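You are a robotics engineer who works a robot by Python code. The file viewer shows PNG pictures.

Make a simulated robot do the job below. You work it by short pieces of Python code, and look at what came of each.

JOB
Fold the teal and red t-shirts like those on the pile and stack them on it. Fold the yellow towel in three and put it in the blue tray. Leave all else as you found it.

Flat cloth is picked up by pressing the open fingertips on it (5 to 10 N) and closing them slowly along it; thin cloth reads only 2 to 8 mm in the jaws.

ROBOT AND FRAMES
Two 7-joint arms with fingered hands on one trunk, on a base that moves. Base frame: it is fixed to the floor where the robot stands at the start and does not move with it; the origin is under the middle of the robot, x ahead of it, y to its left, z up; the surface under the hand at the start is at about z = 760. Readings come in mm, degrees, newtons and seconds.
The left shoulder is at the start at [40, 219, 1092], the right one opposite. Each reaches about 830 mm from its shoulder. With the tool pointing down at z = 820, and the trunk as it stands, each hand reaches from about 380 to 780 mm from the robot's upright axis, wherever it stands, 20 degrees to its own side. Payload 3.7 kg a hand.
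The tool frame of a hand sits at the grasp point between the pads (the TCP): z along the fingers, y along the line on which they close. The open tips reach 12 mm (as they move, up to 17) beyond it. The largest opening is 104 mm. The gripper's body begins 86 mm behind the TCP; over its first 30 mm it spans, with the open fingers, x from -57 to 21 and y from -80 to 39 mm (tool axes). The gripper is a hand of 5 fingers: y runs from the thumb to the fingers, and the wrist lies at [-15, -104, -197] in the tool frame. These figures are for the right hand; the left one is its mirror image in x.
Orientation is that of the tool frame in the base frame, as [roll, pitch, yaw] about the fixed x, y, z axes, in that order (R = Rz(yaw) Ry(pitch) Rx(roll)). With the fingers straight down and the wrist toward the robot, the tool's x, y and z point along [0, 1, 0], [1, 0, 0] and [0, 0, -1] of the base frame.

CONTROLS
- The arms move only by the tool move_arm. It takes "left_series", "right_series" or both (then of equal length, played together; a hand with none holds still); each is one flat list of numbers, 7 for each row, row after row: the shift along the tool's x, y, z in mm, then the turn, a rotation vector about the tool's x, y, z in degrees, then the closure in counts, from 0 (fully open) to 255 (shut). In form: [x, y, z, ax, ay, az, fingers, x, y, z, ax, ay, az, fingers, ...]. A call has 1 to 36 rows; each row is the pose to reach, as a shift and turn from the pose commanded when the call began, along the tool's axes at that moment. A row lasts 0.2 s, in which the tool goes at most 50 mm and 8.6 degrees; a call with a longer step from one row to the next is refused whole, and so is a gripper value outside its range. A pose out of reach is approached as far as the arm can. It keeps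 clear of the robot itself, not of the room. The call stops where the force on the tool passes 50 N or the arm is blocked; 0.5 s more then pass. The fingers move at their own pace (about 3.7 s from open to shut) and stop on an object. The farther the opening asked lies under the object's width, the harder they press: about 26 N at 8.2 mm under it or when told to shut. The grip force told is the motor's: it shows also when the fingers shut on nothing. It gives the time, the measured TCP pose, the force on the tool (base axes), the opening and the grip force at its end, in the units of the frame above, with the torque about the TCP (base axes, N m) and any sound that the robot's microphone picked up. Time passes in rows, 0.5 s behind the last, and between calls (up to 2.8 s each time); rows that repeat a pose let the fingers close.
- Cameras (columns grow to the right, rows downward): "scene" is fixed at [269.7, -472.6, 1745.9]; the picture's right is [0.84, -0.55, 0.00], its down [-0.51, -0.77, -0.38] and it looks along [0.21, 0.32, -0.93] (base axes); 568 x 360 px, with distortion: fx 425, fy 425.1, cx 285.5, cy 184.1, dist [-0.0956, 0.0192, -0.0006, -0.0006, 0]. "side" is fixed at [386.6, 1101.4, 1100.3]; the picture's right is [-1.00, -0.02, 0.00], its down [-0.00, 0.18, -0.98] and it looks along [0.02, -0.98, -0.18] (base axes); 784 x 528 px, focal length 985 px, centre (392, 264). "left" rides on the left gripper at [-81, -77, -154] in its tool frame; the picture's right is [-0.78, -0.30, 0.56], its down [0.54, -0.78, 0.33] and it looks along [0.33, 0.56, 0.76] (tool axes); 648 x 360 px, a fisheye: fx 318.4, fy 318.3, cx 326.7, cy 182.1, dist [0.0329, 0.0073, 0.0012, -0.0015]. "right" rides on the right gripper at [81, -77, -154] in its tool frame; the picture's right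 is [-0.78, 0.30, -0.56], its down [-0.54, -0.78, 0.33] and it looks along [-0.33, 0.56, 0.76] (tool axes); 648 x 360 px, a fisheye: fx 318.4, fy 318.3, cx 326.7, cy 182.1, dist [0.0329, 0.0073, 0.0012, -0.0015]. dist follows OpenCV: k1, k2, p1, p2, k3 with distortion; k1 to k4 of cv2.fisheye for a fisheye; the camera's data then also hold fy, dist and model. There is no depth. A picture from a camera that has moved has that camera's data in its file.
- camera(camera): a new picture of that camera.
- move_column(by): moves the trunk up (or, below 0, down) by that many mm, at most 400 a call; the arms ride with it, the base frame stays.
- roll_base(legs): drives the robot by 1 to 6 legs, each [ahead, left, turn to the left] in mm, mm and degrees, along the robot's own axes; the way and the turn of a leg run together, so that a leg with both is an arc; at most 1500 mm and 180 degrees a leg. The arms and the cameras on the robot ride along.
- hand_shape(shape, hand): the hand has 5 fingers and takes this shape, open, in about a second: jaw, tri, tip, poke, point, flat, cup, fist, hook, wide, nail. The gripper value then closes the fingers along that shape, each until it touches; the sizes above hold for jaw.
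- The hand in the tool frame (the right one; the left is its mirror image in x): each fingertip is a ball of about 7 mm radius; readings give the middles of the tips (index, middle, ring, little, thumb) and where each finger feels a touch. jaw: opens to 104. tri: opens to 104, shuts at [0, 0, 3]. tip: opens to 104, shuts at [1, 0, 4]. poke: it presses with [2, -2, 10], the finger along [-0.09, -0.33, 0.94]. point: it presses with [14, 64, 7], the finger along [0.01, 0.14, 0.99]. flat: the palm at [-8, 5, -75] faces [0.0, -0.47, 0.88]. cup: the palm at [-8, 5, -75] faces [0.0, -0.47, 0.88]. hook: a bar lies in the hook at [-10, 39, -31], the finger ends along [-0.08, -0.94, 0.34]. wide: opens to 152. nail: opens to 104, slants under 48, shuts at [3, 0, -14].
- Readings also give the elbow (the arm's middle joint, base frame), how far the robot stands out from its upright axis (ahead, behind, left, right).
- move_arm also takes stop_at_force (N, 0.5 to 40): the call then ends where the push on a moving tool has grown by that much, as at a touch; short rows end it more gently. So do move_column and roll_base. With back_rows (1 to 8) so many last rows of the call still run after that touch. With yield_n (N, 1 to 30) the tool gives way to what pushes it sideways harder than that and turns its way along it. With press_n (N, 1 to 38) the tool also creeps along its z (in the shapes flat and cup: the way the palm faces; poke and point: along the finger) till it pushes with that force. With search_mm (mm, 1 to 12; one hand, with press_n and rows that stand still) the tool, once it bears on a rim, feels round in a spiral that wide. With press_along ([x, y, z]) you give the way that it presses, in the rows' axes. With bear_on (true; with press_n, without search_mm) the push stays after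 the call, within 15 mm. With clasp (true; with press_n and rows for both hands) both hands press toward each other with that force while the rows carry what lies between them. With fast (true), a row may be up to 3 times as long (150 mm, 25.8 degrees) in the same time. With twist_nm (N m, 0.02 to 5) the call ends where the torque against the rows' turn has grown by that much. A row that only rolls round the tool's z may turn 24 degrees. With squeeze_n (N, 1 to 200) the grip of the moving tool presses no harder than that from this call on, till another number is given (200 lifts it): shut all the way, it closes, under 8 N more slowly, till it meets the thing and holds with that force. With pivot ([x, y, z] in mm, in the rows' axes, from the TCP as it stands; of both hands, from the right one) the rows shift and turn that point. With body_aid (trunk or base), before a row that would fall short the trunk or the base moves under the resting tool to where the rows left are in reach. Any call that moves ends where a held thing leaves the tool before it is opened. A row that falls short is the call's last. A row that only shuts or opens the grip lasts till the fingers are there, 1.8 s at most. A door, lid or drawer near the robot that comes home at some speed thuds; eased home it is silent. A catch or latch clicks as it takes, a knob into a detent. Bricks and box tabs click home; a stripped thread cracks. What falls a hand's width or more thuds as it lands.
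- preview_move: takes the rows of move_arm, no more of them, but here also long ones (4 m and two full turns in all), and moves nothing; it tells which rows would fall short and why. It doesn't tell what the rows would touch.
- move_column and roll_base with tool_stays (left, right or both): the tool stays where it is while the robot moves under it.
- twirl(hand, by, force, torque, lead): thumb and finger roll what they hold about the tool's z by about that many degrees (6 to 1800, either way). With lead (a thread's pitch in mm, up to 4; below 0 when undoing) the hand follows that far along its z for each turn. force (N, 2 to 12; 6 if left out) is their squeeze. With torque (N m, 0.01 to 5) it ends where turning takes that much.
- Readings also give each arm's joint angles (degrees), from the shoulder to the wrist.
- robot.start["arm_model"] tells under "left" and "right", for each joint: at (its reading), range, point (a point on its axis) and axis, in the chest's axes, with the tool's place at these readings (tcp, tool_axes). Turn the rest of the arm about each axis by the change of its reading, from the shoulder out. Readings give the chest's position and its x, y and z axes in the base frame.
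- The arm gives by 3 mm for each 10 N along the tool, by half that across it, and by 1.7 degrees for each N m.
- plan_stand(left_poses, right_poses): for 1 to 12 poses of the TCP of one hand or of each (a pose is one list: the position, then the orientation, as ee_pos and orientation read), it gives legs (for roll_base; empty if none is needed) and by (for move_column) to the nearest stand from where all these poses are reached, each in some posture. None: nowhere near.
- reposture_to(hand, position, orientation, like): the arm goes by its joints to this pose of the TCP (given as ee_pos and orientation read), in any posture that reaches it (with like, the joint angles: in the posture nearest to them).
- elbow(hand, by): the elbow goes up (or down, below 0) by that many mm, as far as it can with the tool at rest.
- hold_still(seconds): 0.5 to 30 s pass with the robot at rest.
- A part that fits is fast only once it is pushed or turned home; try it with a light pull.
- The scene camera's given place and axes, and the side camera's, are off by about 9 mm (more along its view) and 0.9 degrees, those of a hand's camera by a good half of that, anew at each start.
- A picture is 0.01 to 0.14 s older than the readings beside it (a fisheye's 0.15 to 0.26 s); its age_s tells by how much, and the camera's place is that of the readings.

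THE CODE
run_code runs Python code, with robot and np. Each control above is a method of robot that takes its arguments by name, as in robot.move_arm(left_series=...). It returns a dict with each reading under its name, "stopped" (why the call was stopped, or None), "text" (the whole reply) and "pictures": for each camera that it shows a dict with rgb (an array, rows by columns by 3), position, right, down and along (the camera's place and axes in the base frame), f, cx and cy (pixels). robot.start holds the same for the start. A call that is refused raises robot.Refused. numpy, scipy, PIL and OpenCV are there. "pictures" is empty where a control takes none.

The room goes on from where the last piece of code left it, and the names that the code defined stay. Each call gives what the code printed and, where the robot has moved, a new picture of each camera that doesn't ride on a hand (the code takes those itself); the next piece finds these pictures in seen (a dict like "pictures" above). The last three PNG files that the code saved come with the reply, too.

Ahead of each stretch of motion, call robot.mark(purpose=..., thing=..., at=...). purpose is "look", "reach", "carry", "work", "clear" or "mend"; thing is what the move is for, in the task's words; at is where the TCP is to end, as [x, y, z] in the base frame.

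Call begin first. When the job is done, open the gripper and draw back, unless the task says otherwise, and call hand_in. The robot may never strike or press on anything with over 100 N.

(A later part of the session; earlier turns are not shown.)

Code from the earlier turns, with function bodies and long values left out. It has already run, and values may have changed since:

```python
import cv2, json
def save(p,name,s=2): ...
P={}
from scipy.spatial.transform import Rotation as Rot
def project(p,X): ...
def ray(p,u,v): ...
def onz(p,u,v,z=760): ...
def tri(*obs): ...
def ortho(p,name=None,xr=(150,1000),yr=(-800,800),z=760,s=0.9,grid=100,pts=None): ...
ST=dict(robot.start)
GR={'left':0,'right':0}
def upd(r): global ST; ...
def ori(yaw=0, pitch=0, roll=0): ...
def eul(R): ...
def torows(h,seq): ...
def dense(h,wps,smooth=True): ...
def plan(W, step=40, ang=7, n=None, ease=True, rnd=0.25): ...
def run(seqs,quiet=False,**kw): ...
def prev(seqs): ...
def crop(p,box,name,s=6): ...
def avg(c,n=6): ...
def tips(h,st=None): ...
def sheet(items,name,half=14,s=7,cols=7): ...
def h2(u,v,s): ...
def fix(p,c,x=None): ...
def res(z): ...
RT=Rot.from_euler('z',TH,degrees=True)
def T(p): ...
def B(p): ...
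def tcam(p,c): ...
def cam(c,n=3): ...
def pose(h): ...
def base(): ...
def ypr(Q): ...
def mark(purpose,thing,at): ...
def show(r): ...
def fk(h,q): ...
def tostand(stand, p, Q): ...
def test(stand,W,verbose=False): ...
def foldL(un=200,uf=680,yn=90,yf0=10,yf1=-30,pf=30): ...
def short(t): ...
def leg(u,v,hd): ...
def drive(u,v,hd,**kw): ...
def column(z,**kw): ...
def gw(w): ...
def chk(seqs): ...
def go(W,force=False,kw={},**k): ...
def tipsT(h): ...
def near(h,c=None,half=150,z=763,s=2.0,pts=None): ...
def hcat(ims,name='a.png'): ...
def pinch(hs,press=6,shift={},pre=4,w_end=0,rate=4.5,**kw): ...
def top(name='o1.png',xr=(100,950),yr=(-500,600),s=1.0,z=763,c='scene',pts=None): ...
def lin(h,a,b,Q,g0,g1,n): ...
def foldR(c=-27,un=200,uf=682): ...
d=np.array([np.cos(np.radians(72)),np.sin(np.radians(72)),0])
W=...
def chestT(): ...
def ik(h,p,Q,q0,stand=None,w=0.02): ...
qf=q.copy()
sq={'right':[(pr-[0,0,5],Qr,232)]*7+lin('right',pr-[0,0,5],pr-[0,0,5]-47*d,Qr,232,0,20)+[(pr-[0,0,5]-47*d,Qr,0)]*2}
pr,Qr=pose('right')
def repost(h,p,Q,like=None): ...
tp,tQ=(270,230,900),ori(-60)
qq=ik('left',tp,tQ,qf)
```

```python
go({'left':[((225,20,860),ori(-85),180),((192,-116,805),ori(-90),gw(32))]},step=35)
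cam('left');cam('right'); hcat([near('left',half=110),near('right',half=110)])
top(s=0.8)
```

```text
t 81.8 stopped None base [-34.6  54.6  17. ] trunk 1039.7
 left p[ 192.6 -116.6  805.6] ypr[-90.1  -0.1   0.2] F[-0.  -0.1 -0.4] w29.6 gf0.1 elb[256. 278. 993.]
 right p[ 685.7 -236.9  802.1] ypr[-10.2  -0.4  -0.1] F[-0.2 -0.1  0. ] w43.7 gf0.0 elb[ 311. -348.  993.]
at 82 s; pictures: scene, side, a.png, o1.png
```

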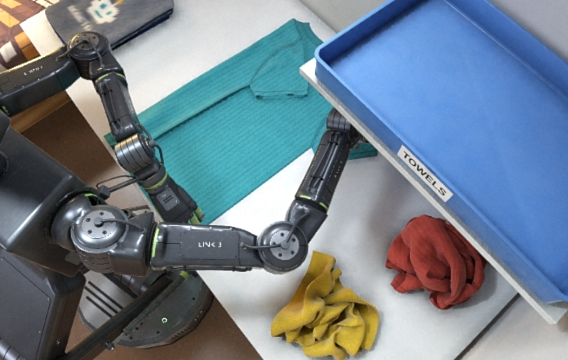

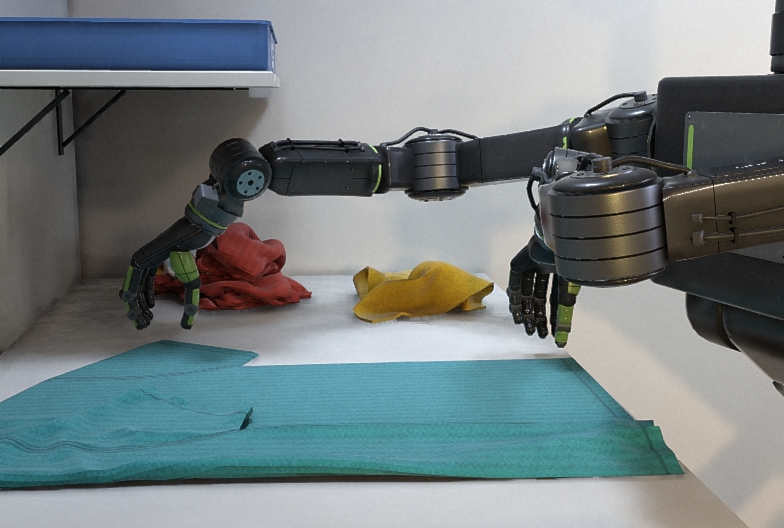

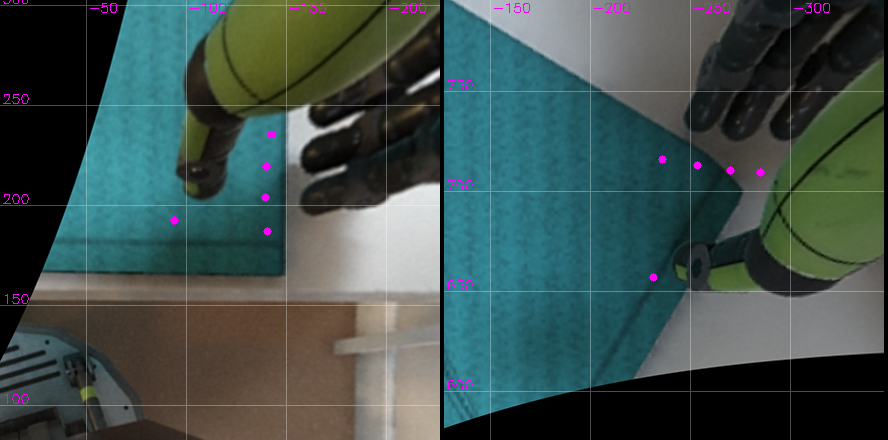

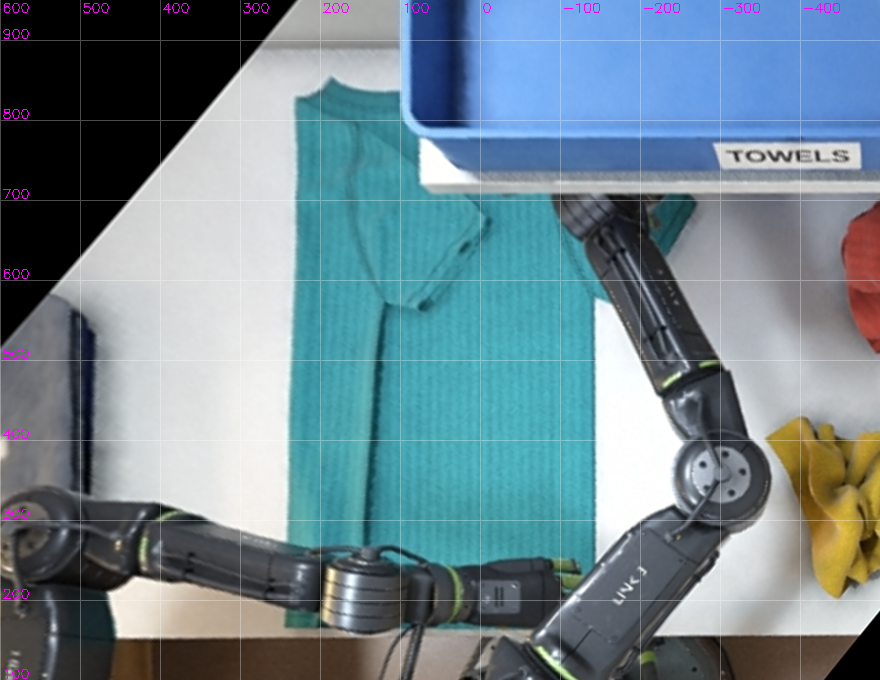

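```python
go({'left':[((190,-120,779),ori(-90),gw(32))],'right':[((688,-241,778),ori(-10),gw(44))]},step=14,n=3)
r=pinch(['left','right'],shift={'left':(0,12,0)})
cam('left');cam('right'); hcat([P['left']['rgb'],P['right']['rgb']])
```

```text
t 83.3 stopped None base [-34.6  54.6  17. ] trunk 1039.8
 left p[ 189.7 -120.1  778.5] ypr[-89.6   0.3  -0.2] F[-0.  -0.1 -0.4] w29.6 gf0.0 elb[249. 277. 960.]
 right p[ 687.6 -240.6  778.3] ypr[-10.2  -0.   -0.3] F[-0.1 -0.1  0.1] w43.7 gf0.0 elb[ 310. -347.  985.]
t 87.2 stopped stopped in row 17 (right hand): the held thing left the tool; the commanded pose is now the measured one base [-34.6  54.6  17. ] trunk 1039.9
 left p[ 190.7 -108.8  775.9] ypr[-89.6   0.7  -0.2] F[ 0.8 -0.3  1.8] w3.4 gf25.8 elb[248. 290. 956.]
 right p[ 689.3 -240.8  775.6] ypr[-10.2   0.7   0.1] F[-0.1  0.2  4.9] w0.0 gf0.0 elb[ 309. -346.  983.]
  >> stopped in row 17 (right hand): the held thing left the tool; the commanded pose is now the measured one
at 88 s; pictures: scene, side, a.png
```

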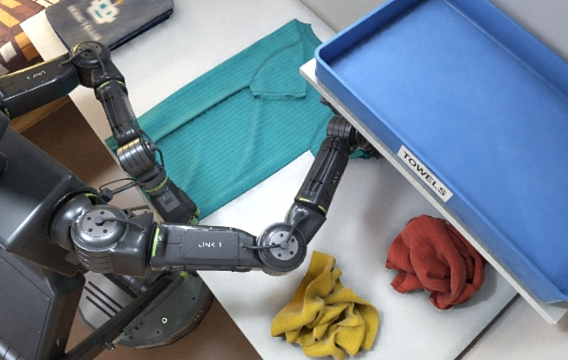

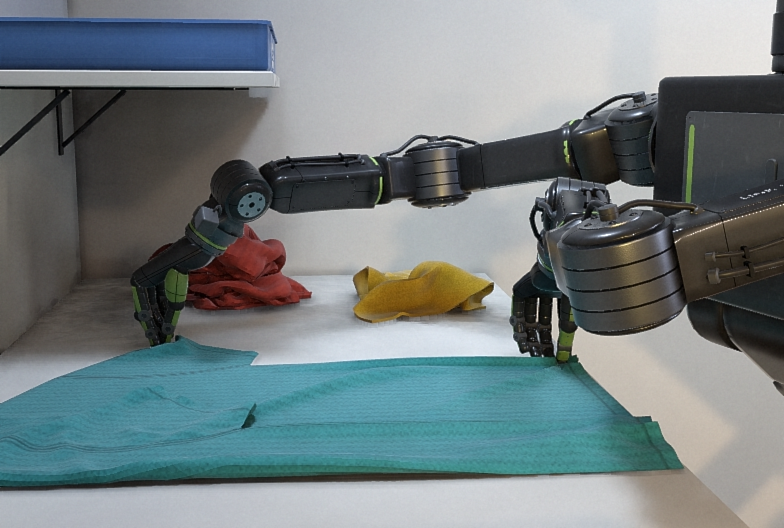

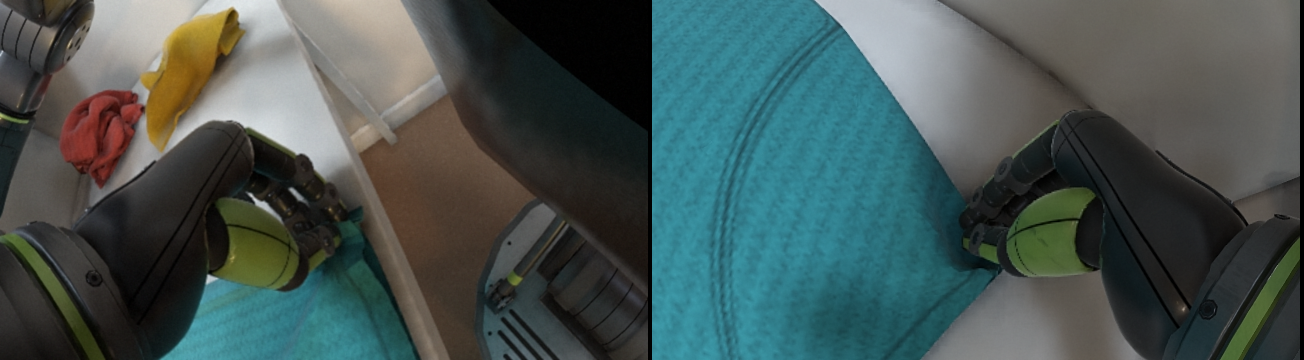

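```python
mark('mend','teal t-shirt, grip the right sleeve anew',(688,-235,795))
print(tipsT('right'))
pr,Qr=pose('right')
run({'right':lin('right',pr,pr+[0,4,24],Qr,255,240,2)+lin('right',pr+[0,4,24],pr+[0,6,26],Qr,gw(50),gw(50),1)})
cam('right'); hcat([P['right']['rgb'],near('right',half=90)])
```

```text
[[ 697.8 -236.6  771.6]
 [ 691.9 -251.9  771.3]
 [ 684.3 -268.3  774.7]
 [ 683.3 -283.7  787.3]
 [ 687.1 -240.1  773.2]]
t 88.7 stopped None base [-34.6  54.6  17. ] trunk 1040.0
 left p[ 190.6 -109.1  775.9] ypr[-89.6   0.6  -0.2] F[ 0.1 -0.   1.8] w3.1 gf25.7 elb[248. 289. 957.]
 right p[ 688.8 -234.9  799.5] ypr[-10.3   0.5  -0.1] F[-0.3 -0.1 -0.2] w43.2 gf0.0 elb[ 311. -345.  990.]
at 89 s; pictures: scene, side, a.png
```

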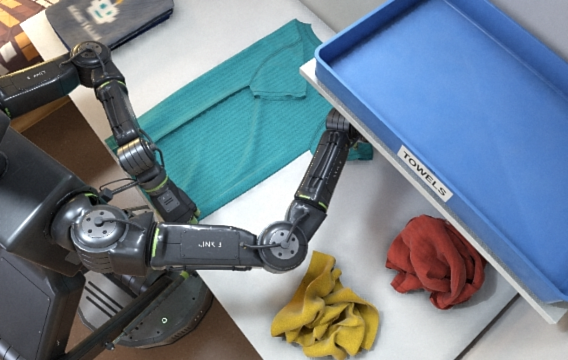

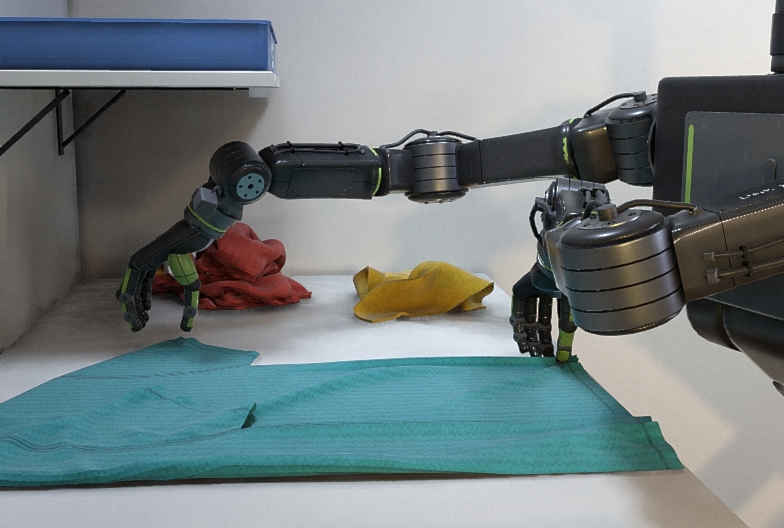

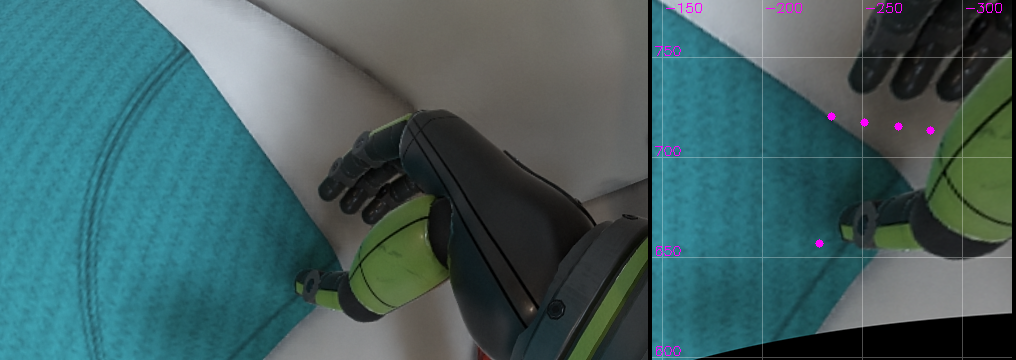

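```python
go({'right':[((676,-234,779),ori(-10,2.5),gw(48))]},step=12,n=2)
pr,Qr=pose('right'); run({'right':[(pr,Qr,GR['right'])]*6},press_n=8); print(tipsT('right'))
r=pinch(['right'],press=8,pre=1)
cam('right'); hcat([P['right']['rgb']])
```

```text
t 89.5 stopped None base [-34.6  54.6  17. ] trunk 1040.0
 left p[ 190.6 -109.1  775.9] ypr[-89.6   0.6  -0.2] F[0.6 0.1 2. ] w3.1 gf26.6 elb[248. 290. 957.]
 right p[ 675.8 -234.2  778.6] ypr[-9.7  2.6 -0.1] F[-0.  -0.2  0. ] w47.8 gf0.1 elb[ 298. -359.  983.]
t 91.2 stopped None base [-34.6  54.6  17. ] trunk 1040.0
 left p[ 190.2 -109.   775.9] ypr[-89.6   0.6  -0.2] F[0.5 0.1 1.9] w3.1 gf26.0 elb[248. 289. 957.]
 right p[ 676.5 -234.3  776.9] ypr[-9.8  2.2  0.2] F[-1.2  0.   8.7] w47.1 gf0.0 elb[ 299. -358.  982.]
[[ 708.3 -233.7  773.7]
 [ 705.4 -250.5  774.2]
 [ 703.4 -267.2  778.1]
 [ 702.8 -281.   789.8]
 [ 644.9 -228.6  771.9]]
t 96.3 stopped None base [-34.6  54.6  17. ] trunk 1039.9
 left p[ 190.2 -108.7  776. ] ypr[-89.6   0.7  -0.2] F[ 0.6 -0.3  1.6] w3.1 gf26.2 elb[248. 289. 957.]
 right p[ 677.6 -232.1  774.8] ypr[-9.6  3.   0.3] F[-0.9  2.   7.4] w7.0 gf26.2 elb[ 298. -357.  980.]
at 97 s; pictures: scene, side, a.png
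```

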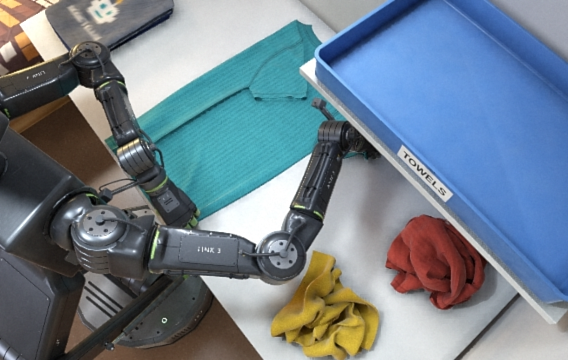

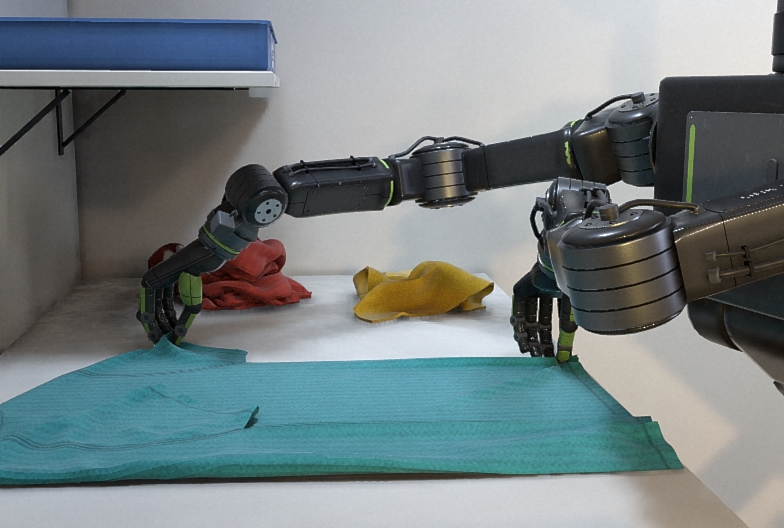

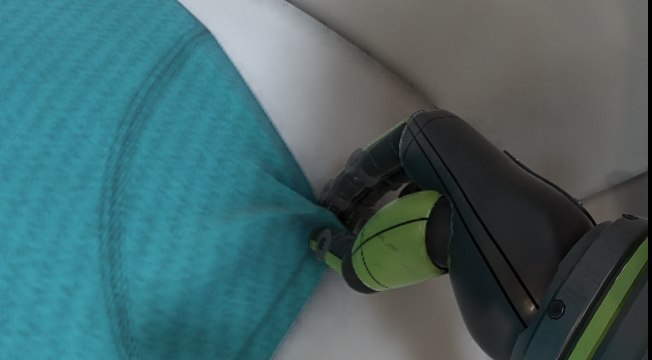

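```python
def mask(im,col):
    h=cv2.cvtColor(im,cv2.COLOR_RGB2HSV).astype(int); H,S_,V=h[...,0],h[...,1],h[...,2]
    if col=='teal': return (H>78)&(H<101)&(S_>90)&(V>25)
    if col=='red': return ((H<10)|(H>170))&(S_>90)&(V>25)
    if col=='yellow': return (H>17)&(H<32)&(S_>110)&(V>60)
def edges(p,col,us,yr=(-450,480),z=765):
    for u in us:
        im=ortho(p,None,xr=(u-2,u+1),yr=yr,z=z,s=1,grid=0); m=np.where(mask(im,col)[1])[0]
        print(u,(yr[1]-m.min(),yr[1]-m.max(),m.max()-m.min()) if len(m) else None,end='; ')
    print()
top(s=0.8); edges(P['scene'],'teal',[180,260,340,420,500,580,660,780])
```

```text
180 (np.int64(476), np.int64(197), np.int64(279)); 260 (np.int64(227), np.int64(-125), np.int64(352)); 340 (np.int64(230), np.int64(-137), np.int64(367)); 420 (np.int64(233), np.int64(-145), np.int64(378)); 500 (np.int64(230), np.int64(-151), np.int64(381)); 580 (np.int64(227), np.int64(-151), np.int64(378)); 660 (np.int64(224), np.int64(-107), np.int64(331)); 780 (np.int64(220), np.int64(78), np.int64(142));
at 97 s; pictures: o1.png
```

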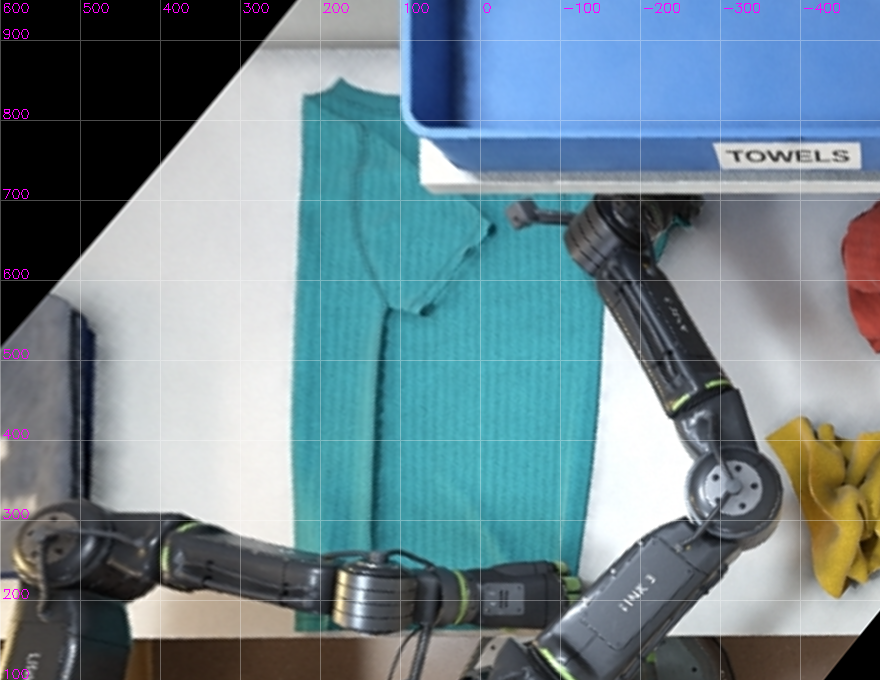

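```python
mark('work','teal t-shirt, fold right side',(682,118,796))
W={'right':[((680,-200,835),ori(-7,16,0)),((682,-130,885),ori(0,26,-5)),((682,-57,905),ori(6,28,-14)),((682,25,885),ori(13,28,-23)),((682,90,842),ori(19,28,-30)),((682,118,796),ori(22,28,-34))],
   'left':[((190,-97,805),ori(-90,2)),((190,-70,826),ori(-90,9)),((190,-38,835),ori(-90,18)),((190,-6,826),ori(-90,28)),((190,19,806),ori(-90,37)),((190,35,786),ori(-90,43))]}
go(W,step=25)
top(s=0.8); cam('left');cam('right'); hcat([P['left']['rgb'],P['right']['rgb']]); edges(P['scene'],'teal',[180,260,340,420,500,580,660,780])
```

```text
t 102.0 stopped None base [-34.6  54.6  17. ] trunk 1039.7
 left p[190.2  35.  785.3] ypr[-90.2  43.1   0.1] F[0.6 0.5 0.1] w0.0 gf26.2 elb[ 60. 501. 851.]
 right p[683.6 116.2 789. ] ypr[ 21.9  27.8 -33.8] F[-1.6 -1.3  1.5] w5.5 gf26.2 elb[ 370. -125.  936.]
180 (np.int64(74), np.int64(73), np.int64(1)); 260 (np.int64(228), np.int64(32), np.int64(196)); 340 (np.int64(229), np.int64(12), np.int64(217)); 420 (np.int64(233), np.int64(51), np.int64(182)); 500 (np.int64(46), np.int64(-27), np.int64(73)); 580 (np.int64(175), np.int64(-24), np.int64(199)); 660 (np.int64(169), np.int64(-25), np.int64(194)); 780 (np.int64(220), np.int64(79), np.int64(141));
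at 102 s; pictures: scene, side, o1.png, a.png
```

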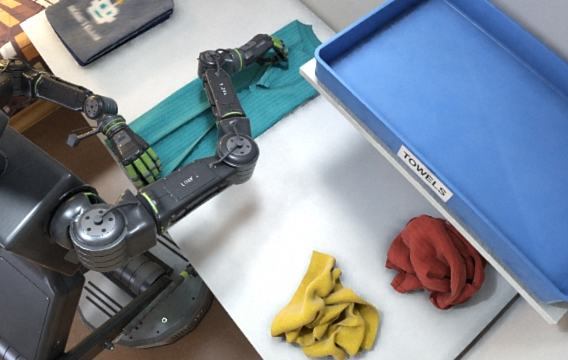

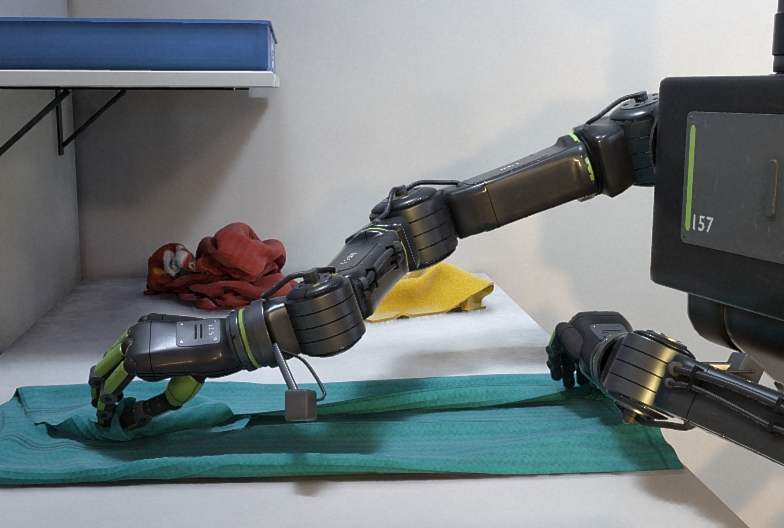

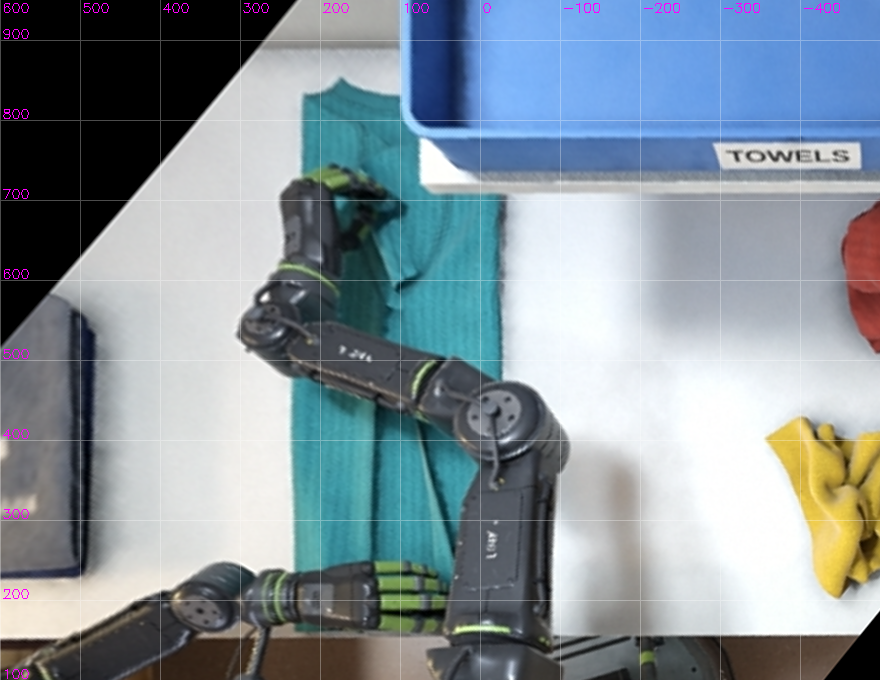

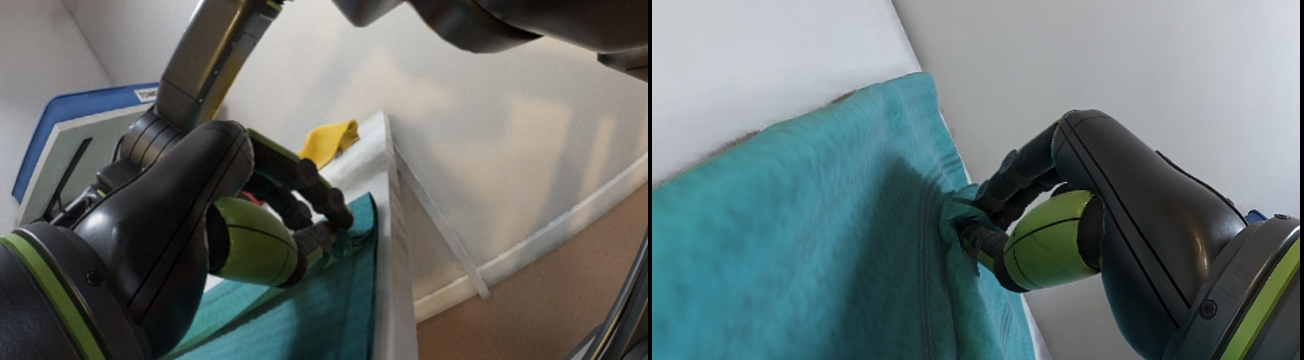

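```python
mark('clear','teal t-shirt',(660,140,870))
pl,Ql=pose('left');pr,Qr=pose('right')
sq={'right':lin('right',pr,pr+[0,14,8],Qr,235,gw(34),7),'left':lin('left',pl,pl+[0,12,7],Ql,235,gw(28),7)}
if chk(sq): run(sq,quiet=True)
go({'right':[(pr+[-5,28,45],ori(22,24,-25),gw(36)),((650,110,880),ori(35,10,-5),gw(20))],'left':[(pl+[0,48,40],ori(-90,32),gw(30)),((200,90,860),ori(-90,8),gw(15))]},step=30)
top(s=0.9); cam('left');cam('right'); hcat([P['left']['rgb'],P['right']['rgb']]); edges(P['scene'],'teal',[180,260,340,420,500,580,660,780])
```

```text
t 107.0 stopped None base [-34.6  54.6  17. ] trunk 1040.0
 left p[200.   90.2 860.8] ypr[-89.9   7.7  -0.2] F[ 0.2  0.2 -0.4] w15.6 gf0.1 elb[ 157.  506. 1011.]
 right p[649.9 110.4 880.6] ypr[35.   9.9 -5.3] F[-0.4 -0.3  0.2] w20.8 gf0.1 elb[ 378. -205.  991.]
180 (np.int64(136), np.int64(9), np.int64(127)); 260 (np.int64(156), np.int64(-17), np.int64(173)); 340 (np.int64(229), np.int64(-25), np.int64(254)); 420 (np.int64(233), np.int64(-27), np.int64(260)); 500 (np.int64(230), np.int64(49), np.int64(181)); 580 (np.int64(227), np.int64(-24), np.int64(251)); 660 (np.int64(149), np.int64(-26), np.int64(175)); 780 (np.int64(200), np.int64(79), np.int64(121));
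at 107 s; pictures: scene, side, o1.png, a.png
```

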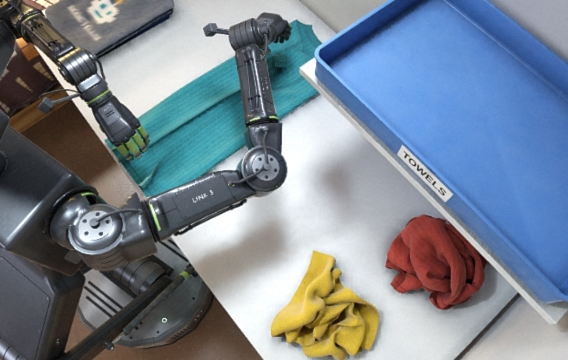

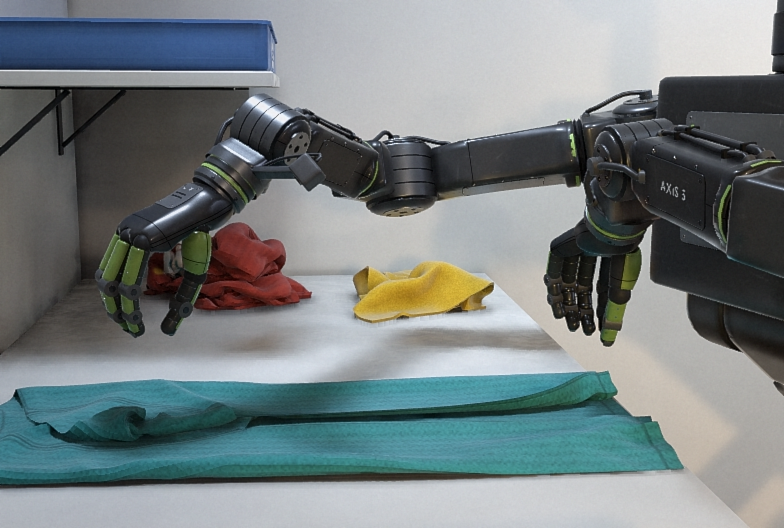

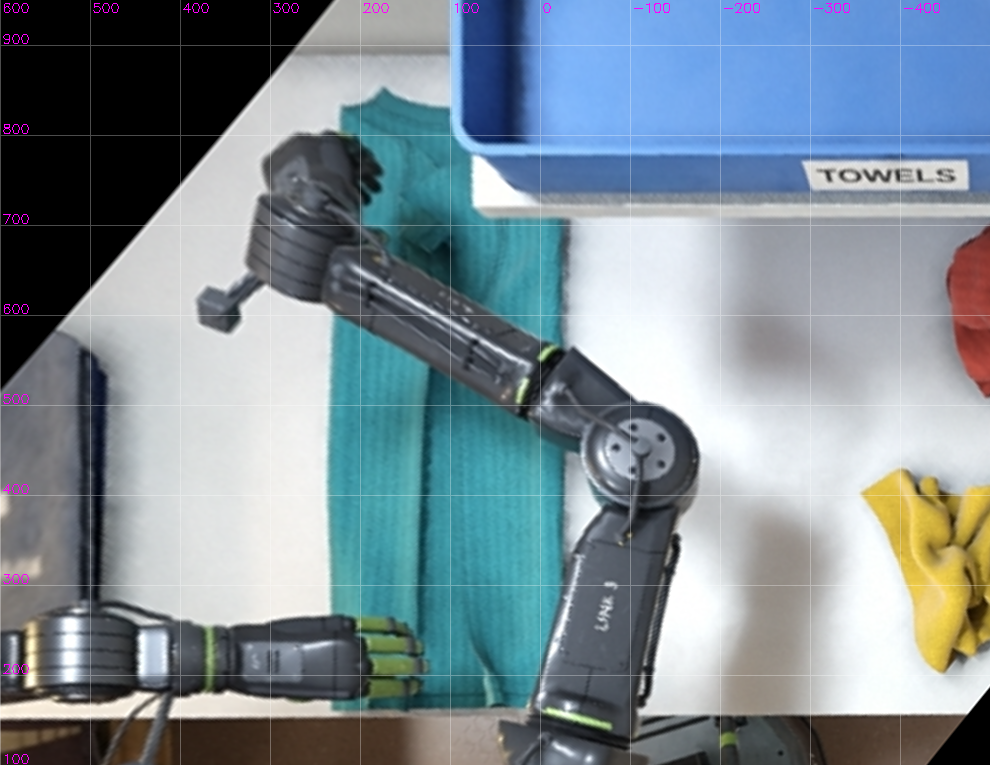

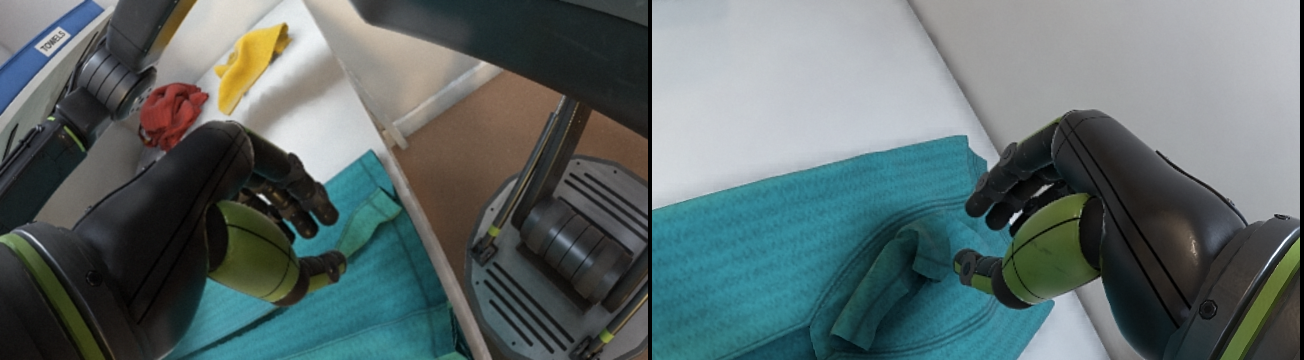

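```python
hcat([near('left',c=(230,50),half=110,z=775,pts=[]),near('right',c=(660,90),half=120,z=778,pts=[])])
def dirv(y): return np.array([np.cos(np.radians(y)),np.sin(np.radians(y)),0])
here=lambda: tuple(base())+(ST['chest position'][2],)
for yaw,roll in [(90,-10),(80,-8),(80,-15),(70,-8)]:
    Th=np.array([672,55,782.]); print(yaw,roll,short(test(here(),{'right':[(Th+12*dirv(yaw),ori(yaw,3,roll)),(Th+59*dirv(yaw),ori(yaw,3,roll))]})))
```

```text
90 -10 ok
80 -8 ok
80 -15 ok
70 -8 ok
at 107 s; pictures: scene, side, a.png
```

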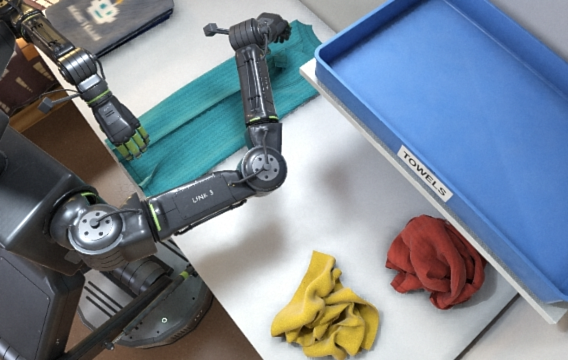

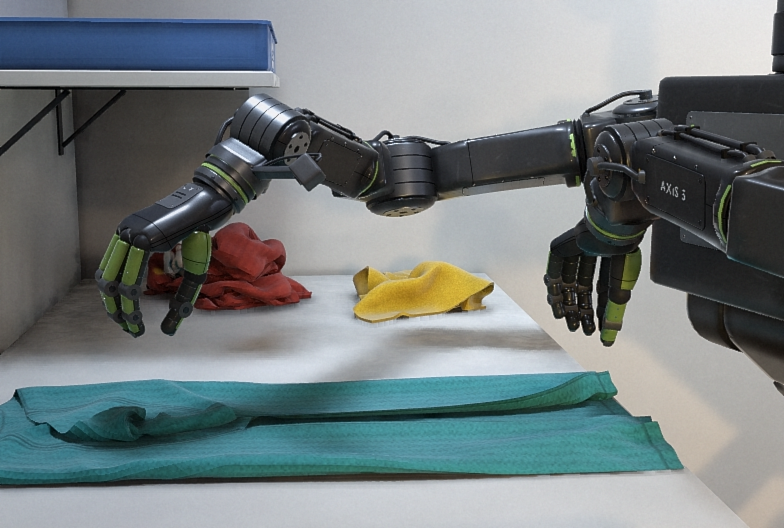

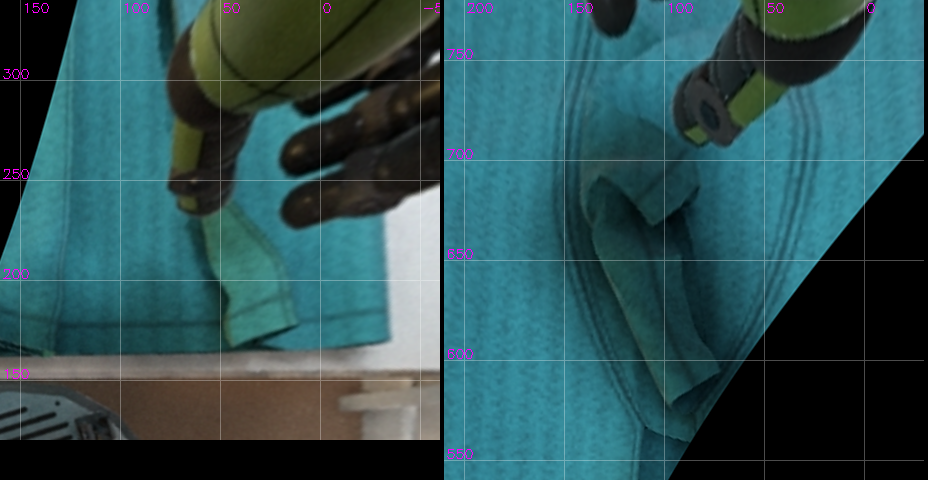

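```python
mark('work','teal t-shirt, spread the right flap',(662,105,780))
QR=ori(88,5,-6); QL=ori(-90,0,0)
go({'right':[((660,70,835),ori(75,6,-6),236),((662,57,788),QR,236)],'left':[((190,15,825),ori(-90,2),238),((188,-3,782),QL,238)]},step=28)
pl,Ql=pose('left');pr,Qr=pose('right')
r=run({'right':[(pr,Qr,236)]*7,'left':[(pl,Ql,238)]*7},press_n=4)
print(tipsT('left'),tipsT('right'))
cam('left');cam('right'); hcat([P['left']['rgb'],P['right']['rgb']])
```

```text
t 110.2 stopped None base [-34.6  54.6  17. ] trunk 1039.9
 left p[188.4  -3.1 781.9] ypr[-89.9   0.3   0.2] F[-0.1  0.2 -0.1] w6.5 gf0.0 elb[230. 395. 979.]
 right p[662.1  56.8 787. ] ypr[87.9  5.3 -6. ] F[-0.4 -0.2  0.2] w6.8 gf0.1 elb[ 377. -174.  966.]
t 112.1 stopped None base [-34.6  54.6  17. ] trunk 1039.8
 left p[188.6  -3.5 777.8] ypr[-89.9   0.5   0.2] F[ 0.3 -0.4  4.1] w6.8 gf0.1 elb[229. 395. 976.]
 right p[662.8  57.4 781.2] ypr[87.9  5.3 -6. ] F[-1.  -0.8  3.4] w8.1 gf0.1 elb[ 378. -170.  965.]
[[182.7 -14.  773.7]
 [199.6 -14.3 773.8]
 [215.2 -15.5 777.6]
 [231.8 -17.  790.2]
 [188.5   8.6 774.5]] [[657.9  68.9 778.2]
 [674.4  68.5 779.3]
 [690.7  67.4 784.7]
 [704.6  67.6 799. ]
 [663.   46.  777.6]]
at 112 s; pictures: scene, side, a.png
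```

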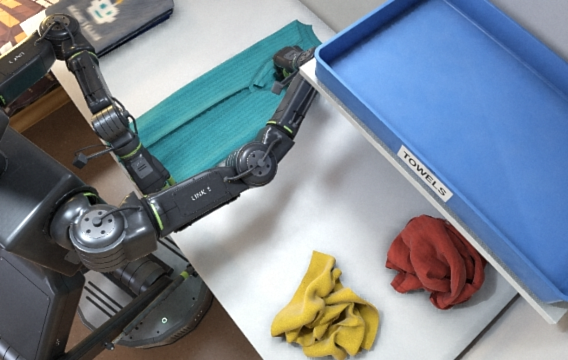

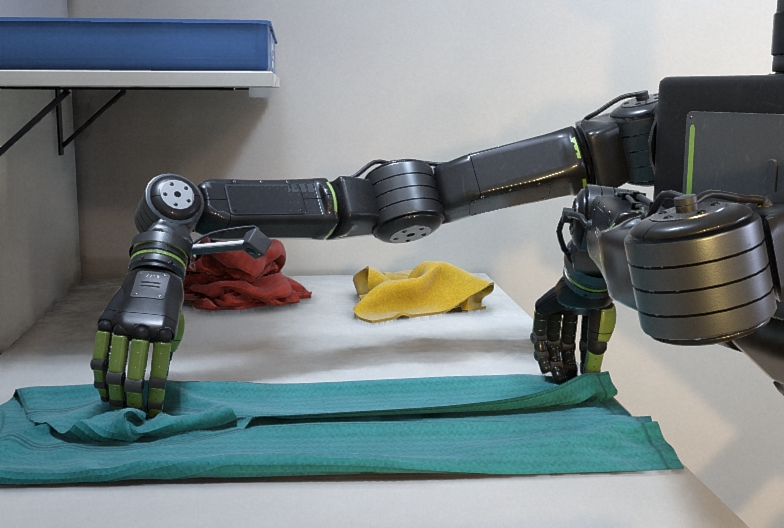

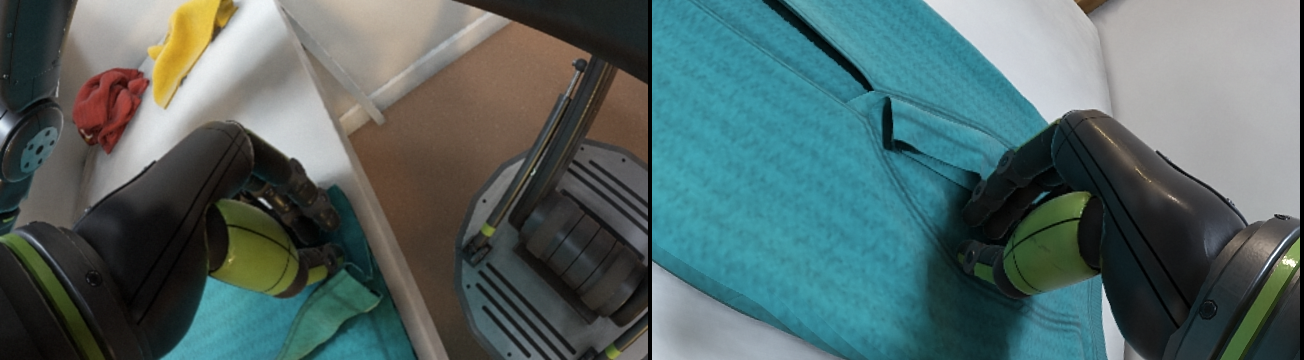

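```python
pl,Ql=pose('left');pr,Qr=pose('right')
n=20
sq={'right':lin('right',pr,pr+48*dirv(88),ori(88,4.5,-6),236,0,n)+[(pr+48*dirv(88),ori(88,4.5,-6),0)]*2,'left':lin('left',pl,pl+[0,38,0],ori(-90,-1,0),238,gw(84),n)+[(pl+[0,38,0],ori(-90,-1,0),gw(84))]*2}
r=run(sq,press_n=4)
cam('left');cam('right'); hcat([P['left']['rgb'],P['right']['rgb']]); cam('side'); crop(P['side'],(0,300,784,528),'b.png',1.6)
```

```text
t 117.0 stopped None base [-34.6  54.5  17. ] trunk 1039.8
 left p[188.3  34.1 778. ] ypr[-89.9  -0.9   0.1] F[ 0.3 -0.9  2.8] w84.2 gf0.1 elb[214. 429. 983.]
 right p[664.5 105.1 780.5] ypr[87.9  4.2 -6.1] F[-0.9 -1.6  4.1] w92.0 gf0.0 elb[ 380. -122.  976.]
at 121 s; pictures: scene, side, a.png, b.png
```

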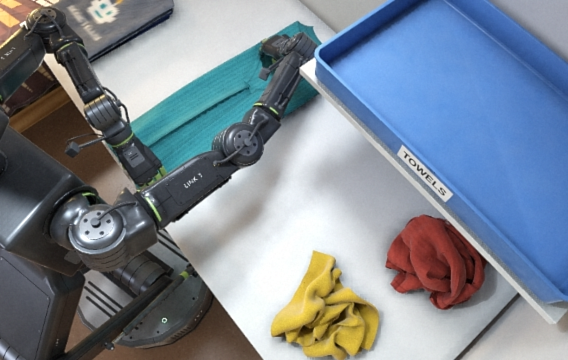

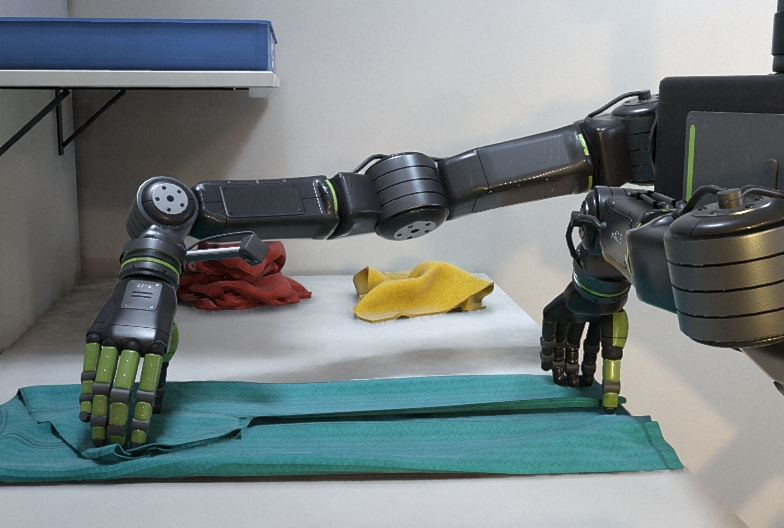

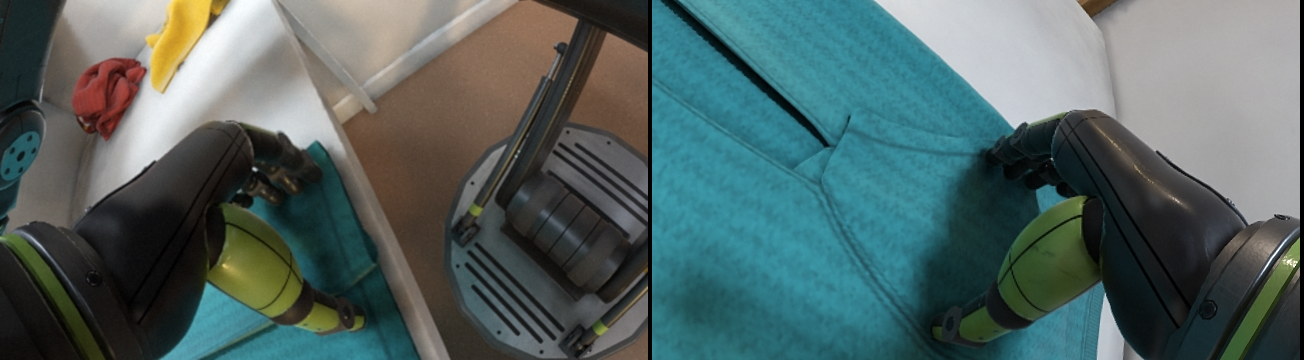

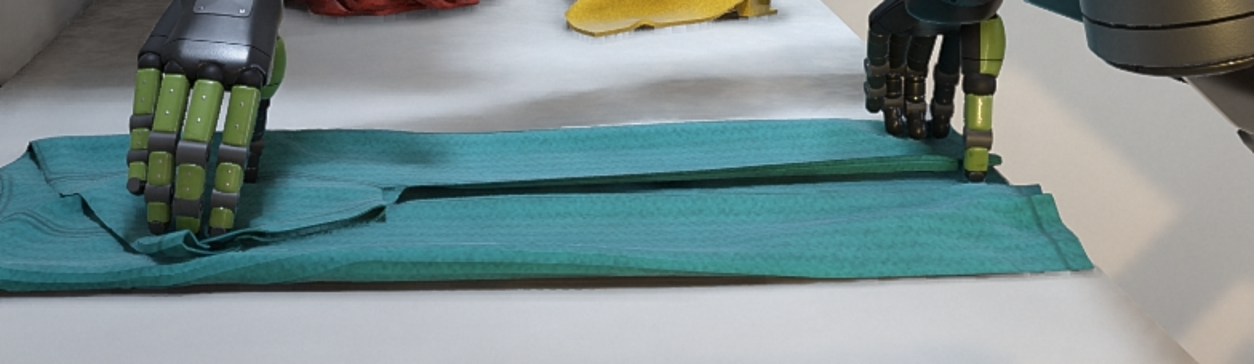

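```python
def onv(p,u,v,y):
    o,d=ray(p,u,v); return o+d*(y-o[1])/d[1]
b=base(); Rb=Rot.from_euler('z',-b[2],degrees=True)
for nm,px,ys in [('chest',(651,281),(-30,-60)),('waist',(688,310),(30,-20)),('waistlow',(700,338),(30,-20)),('leg',(775,385),(60,0))]:
    for y in ys:
        X=onv(P['side'],*px,y); print(nm,X,Rb.apply(X-[b[0],b[1],0]))
print(ST['stands out'])
for z in (1040,1000):
  for u in (10,30,50):
    print(z,u,[short(test((u,100,0,z),{'left':[((650,200,860),ori(0,20)),((uu,196,777),ori(0,3))],'right':[((650,0,860),ori(0,20)),((uu,0,777),ori(0,3))]})) for uu in (770,785,800)])
top(s=0.8)
```

```text
chest [104.4 -30.  885.2] [ 108.2 -121.4  885.2]
chest [ 93.2 -60.  879.1] [  88.7 -146.8  879.1]
waist [ 83.1  30.  864.1] [105.3 -57.8 864.1]
waist [ 62.2 -20.  852.4] [ 70.8 -99.5 852.4]
waistlow [ 67.4  30.  832. ] [ 90.3 -53.2 832. ]
waistlow [ 45.8 -20.  818.7] [ 55.1 -94.7 818.7]
leg [ -8.1  60.  785.1] [ 26.9  -2.5 785.1]
leg [-39.4   0.  765.8] [-20.5 -50.7 765.8]
[740.0, 410.0, 350.0, 360.0]
1040 10 ['L:2:the arm is s;R:2:the arm is s', 'L:2:the arm is s;R:2:the arm is s', 'L:2:the arm is s;R:2:the arm is s']
1040 30 ['ok', 'ok', 'L:2:the arm is s;R:2:the arm is s']
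1040 50 ['ok', 'ok', 'ok']
1000 10 ['L:2:the arm is s', 'L:2:the arm is s;R:2:the arm is s', 'L:2:the arm is s;R:2:the arm is s']
1000 30 ['ok', 'ok', 'L:2:the arm is s;R:2:the arm is s']
1000 50 ['ok', 'ok', 'ok']
at 130 s; pictures: scene, side, o1.png
```

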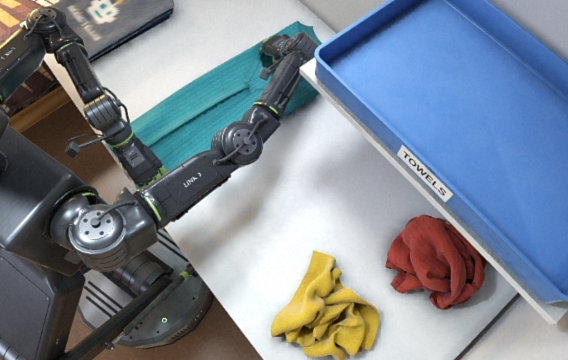

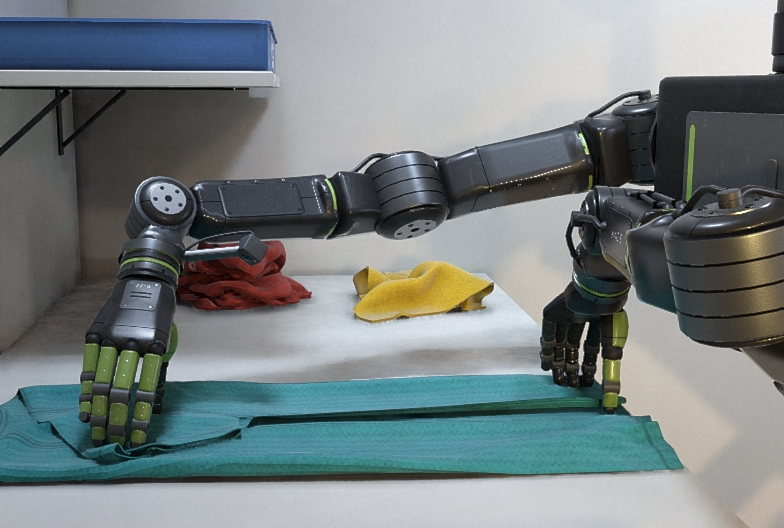

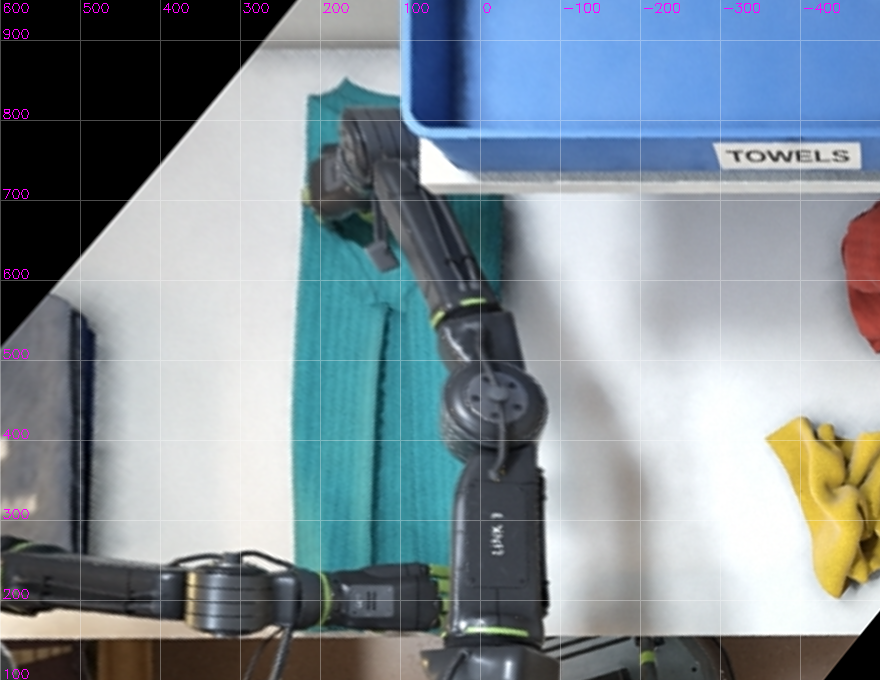

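```python
mark('reach','teal t-shirt, shoulders',(790,190,815))
pl,Ql=pose('left');pr,Qr=pose('right')
go({'right':[(pr+[0,0,45],Qr,20),((580,130,860),ori(45,10),gw(60))],'left':[(pl+[0,0,45],Ql,gw(84)),((380,330,880),ori(-30,10),gw(60))]},step=40)
drive(48,95,0)
go({'left':[((680,195,860),ori(-15,15),gw(48)),((788,192,812),ori(-12,6),gw(46))],'right':[((690,-10,860),ori(15,15),gw(48)),((790,-4,812),ori(12,6),gw(46))]},step=35)
cam('left');cam('right'); hcat([near('left',half=120,z=767),near('right',half=120,z=767)]); hcat([P['left']['rgb'],P['right']['rgb']],'b.png')
```

```text
t 134.0 stopped None base [-34.6  54.6  17. ] trunk 1040.0
 left p[381.7 329.3 879.6] ypr[-30.6   9.5   0.3] F[-0.2  0.1  0. ] w59.8 gf0.0 elb[  33.  579. 1027.]
 right p[580.  130.7 858.5] ypr[44.9  9.9  0.1] F[-0.1 -0.3  0.2] w60.6 gf0.1 elb[ 366. -231.  961.]
t 135.8 stopped None base [45.2 94.4  0. ] trunk 1041.8
 left p[528.1 234.3 879.3] ypr[-47.3   9.8   0.1] F[0.3 0.1 0. ] w59.8 gf0.0 elb[ 267.  577. 1030.]
 right p[658.6 -13.8 857.7] ypr[27.7  9.9  0.2] F[-0.4 -0.3  0.3] w60.6 gf0.0 elb[ 345. -296.  961.]
t 139.2 stopped None base [45.3 94.5  0. ] trunk 1041.1
 left p[787.2 192.5 813.2] ypr[-11.9   6.    0. ] F[0.2 0.3 0. ] w46.8 gf0.1 elb[ 402.  364. 1003.]
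 right p[789.4  -4.  812.8] ypr[12.1  6.1  0.2] F[-0.5 -0.1  0. ] w46.3 gf0.1 elb[ 399. -163.  979.]
at 139 s; pictures: scene, side, a.png, b.png
```

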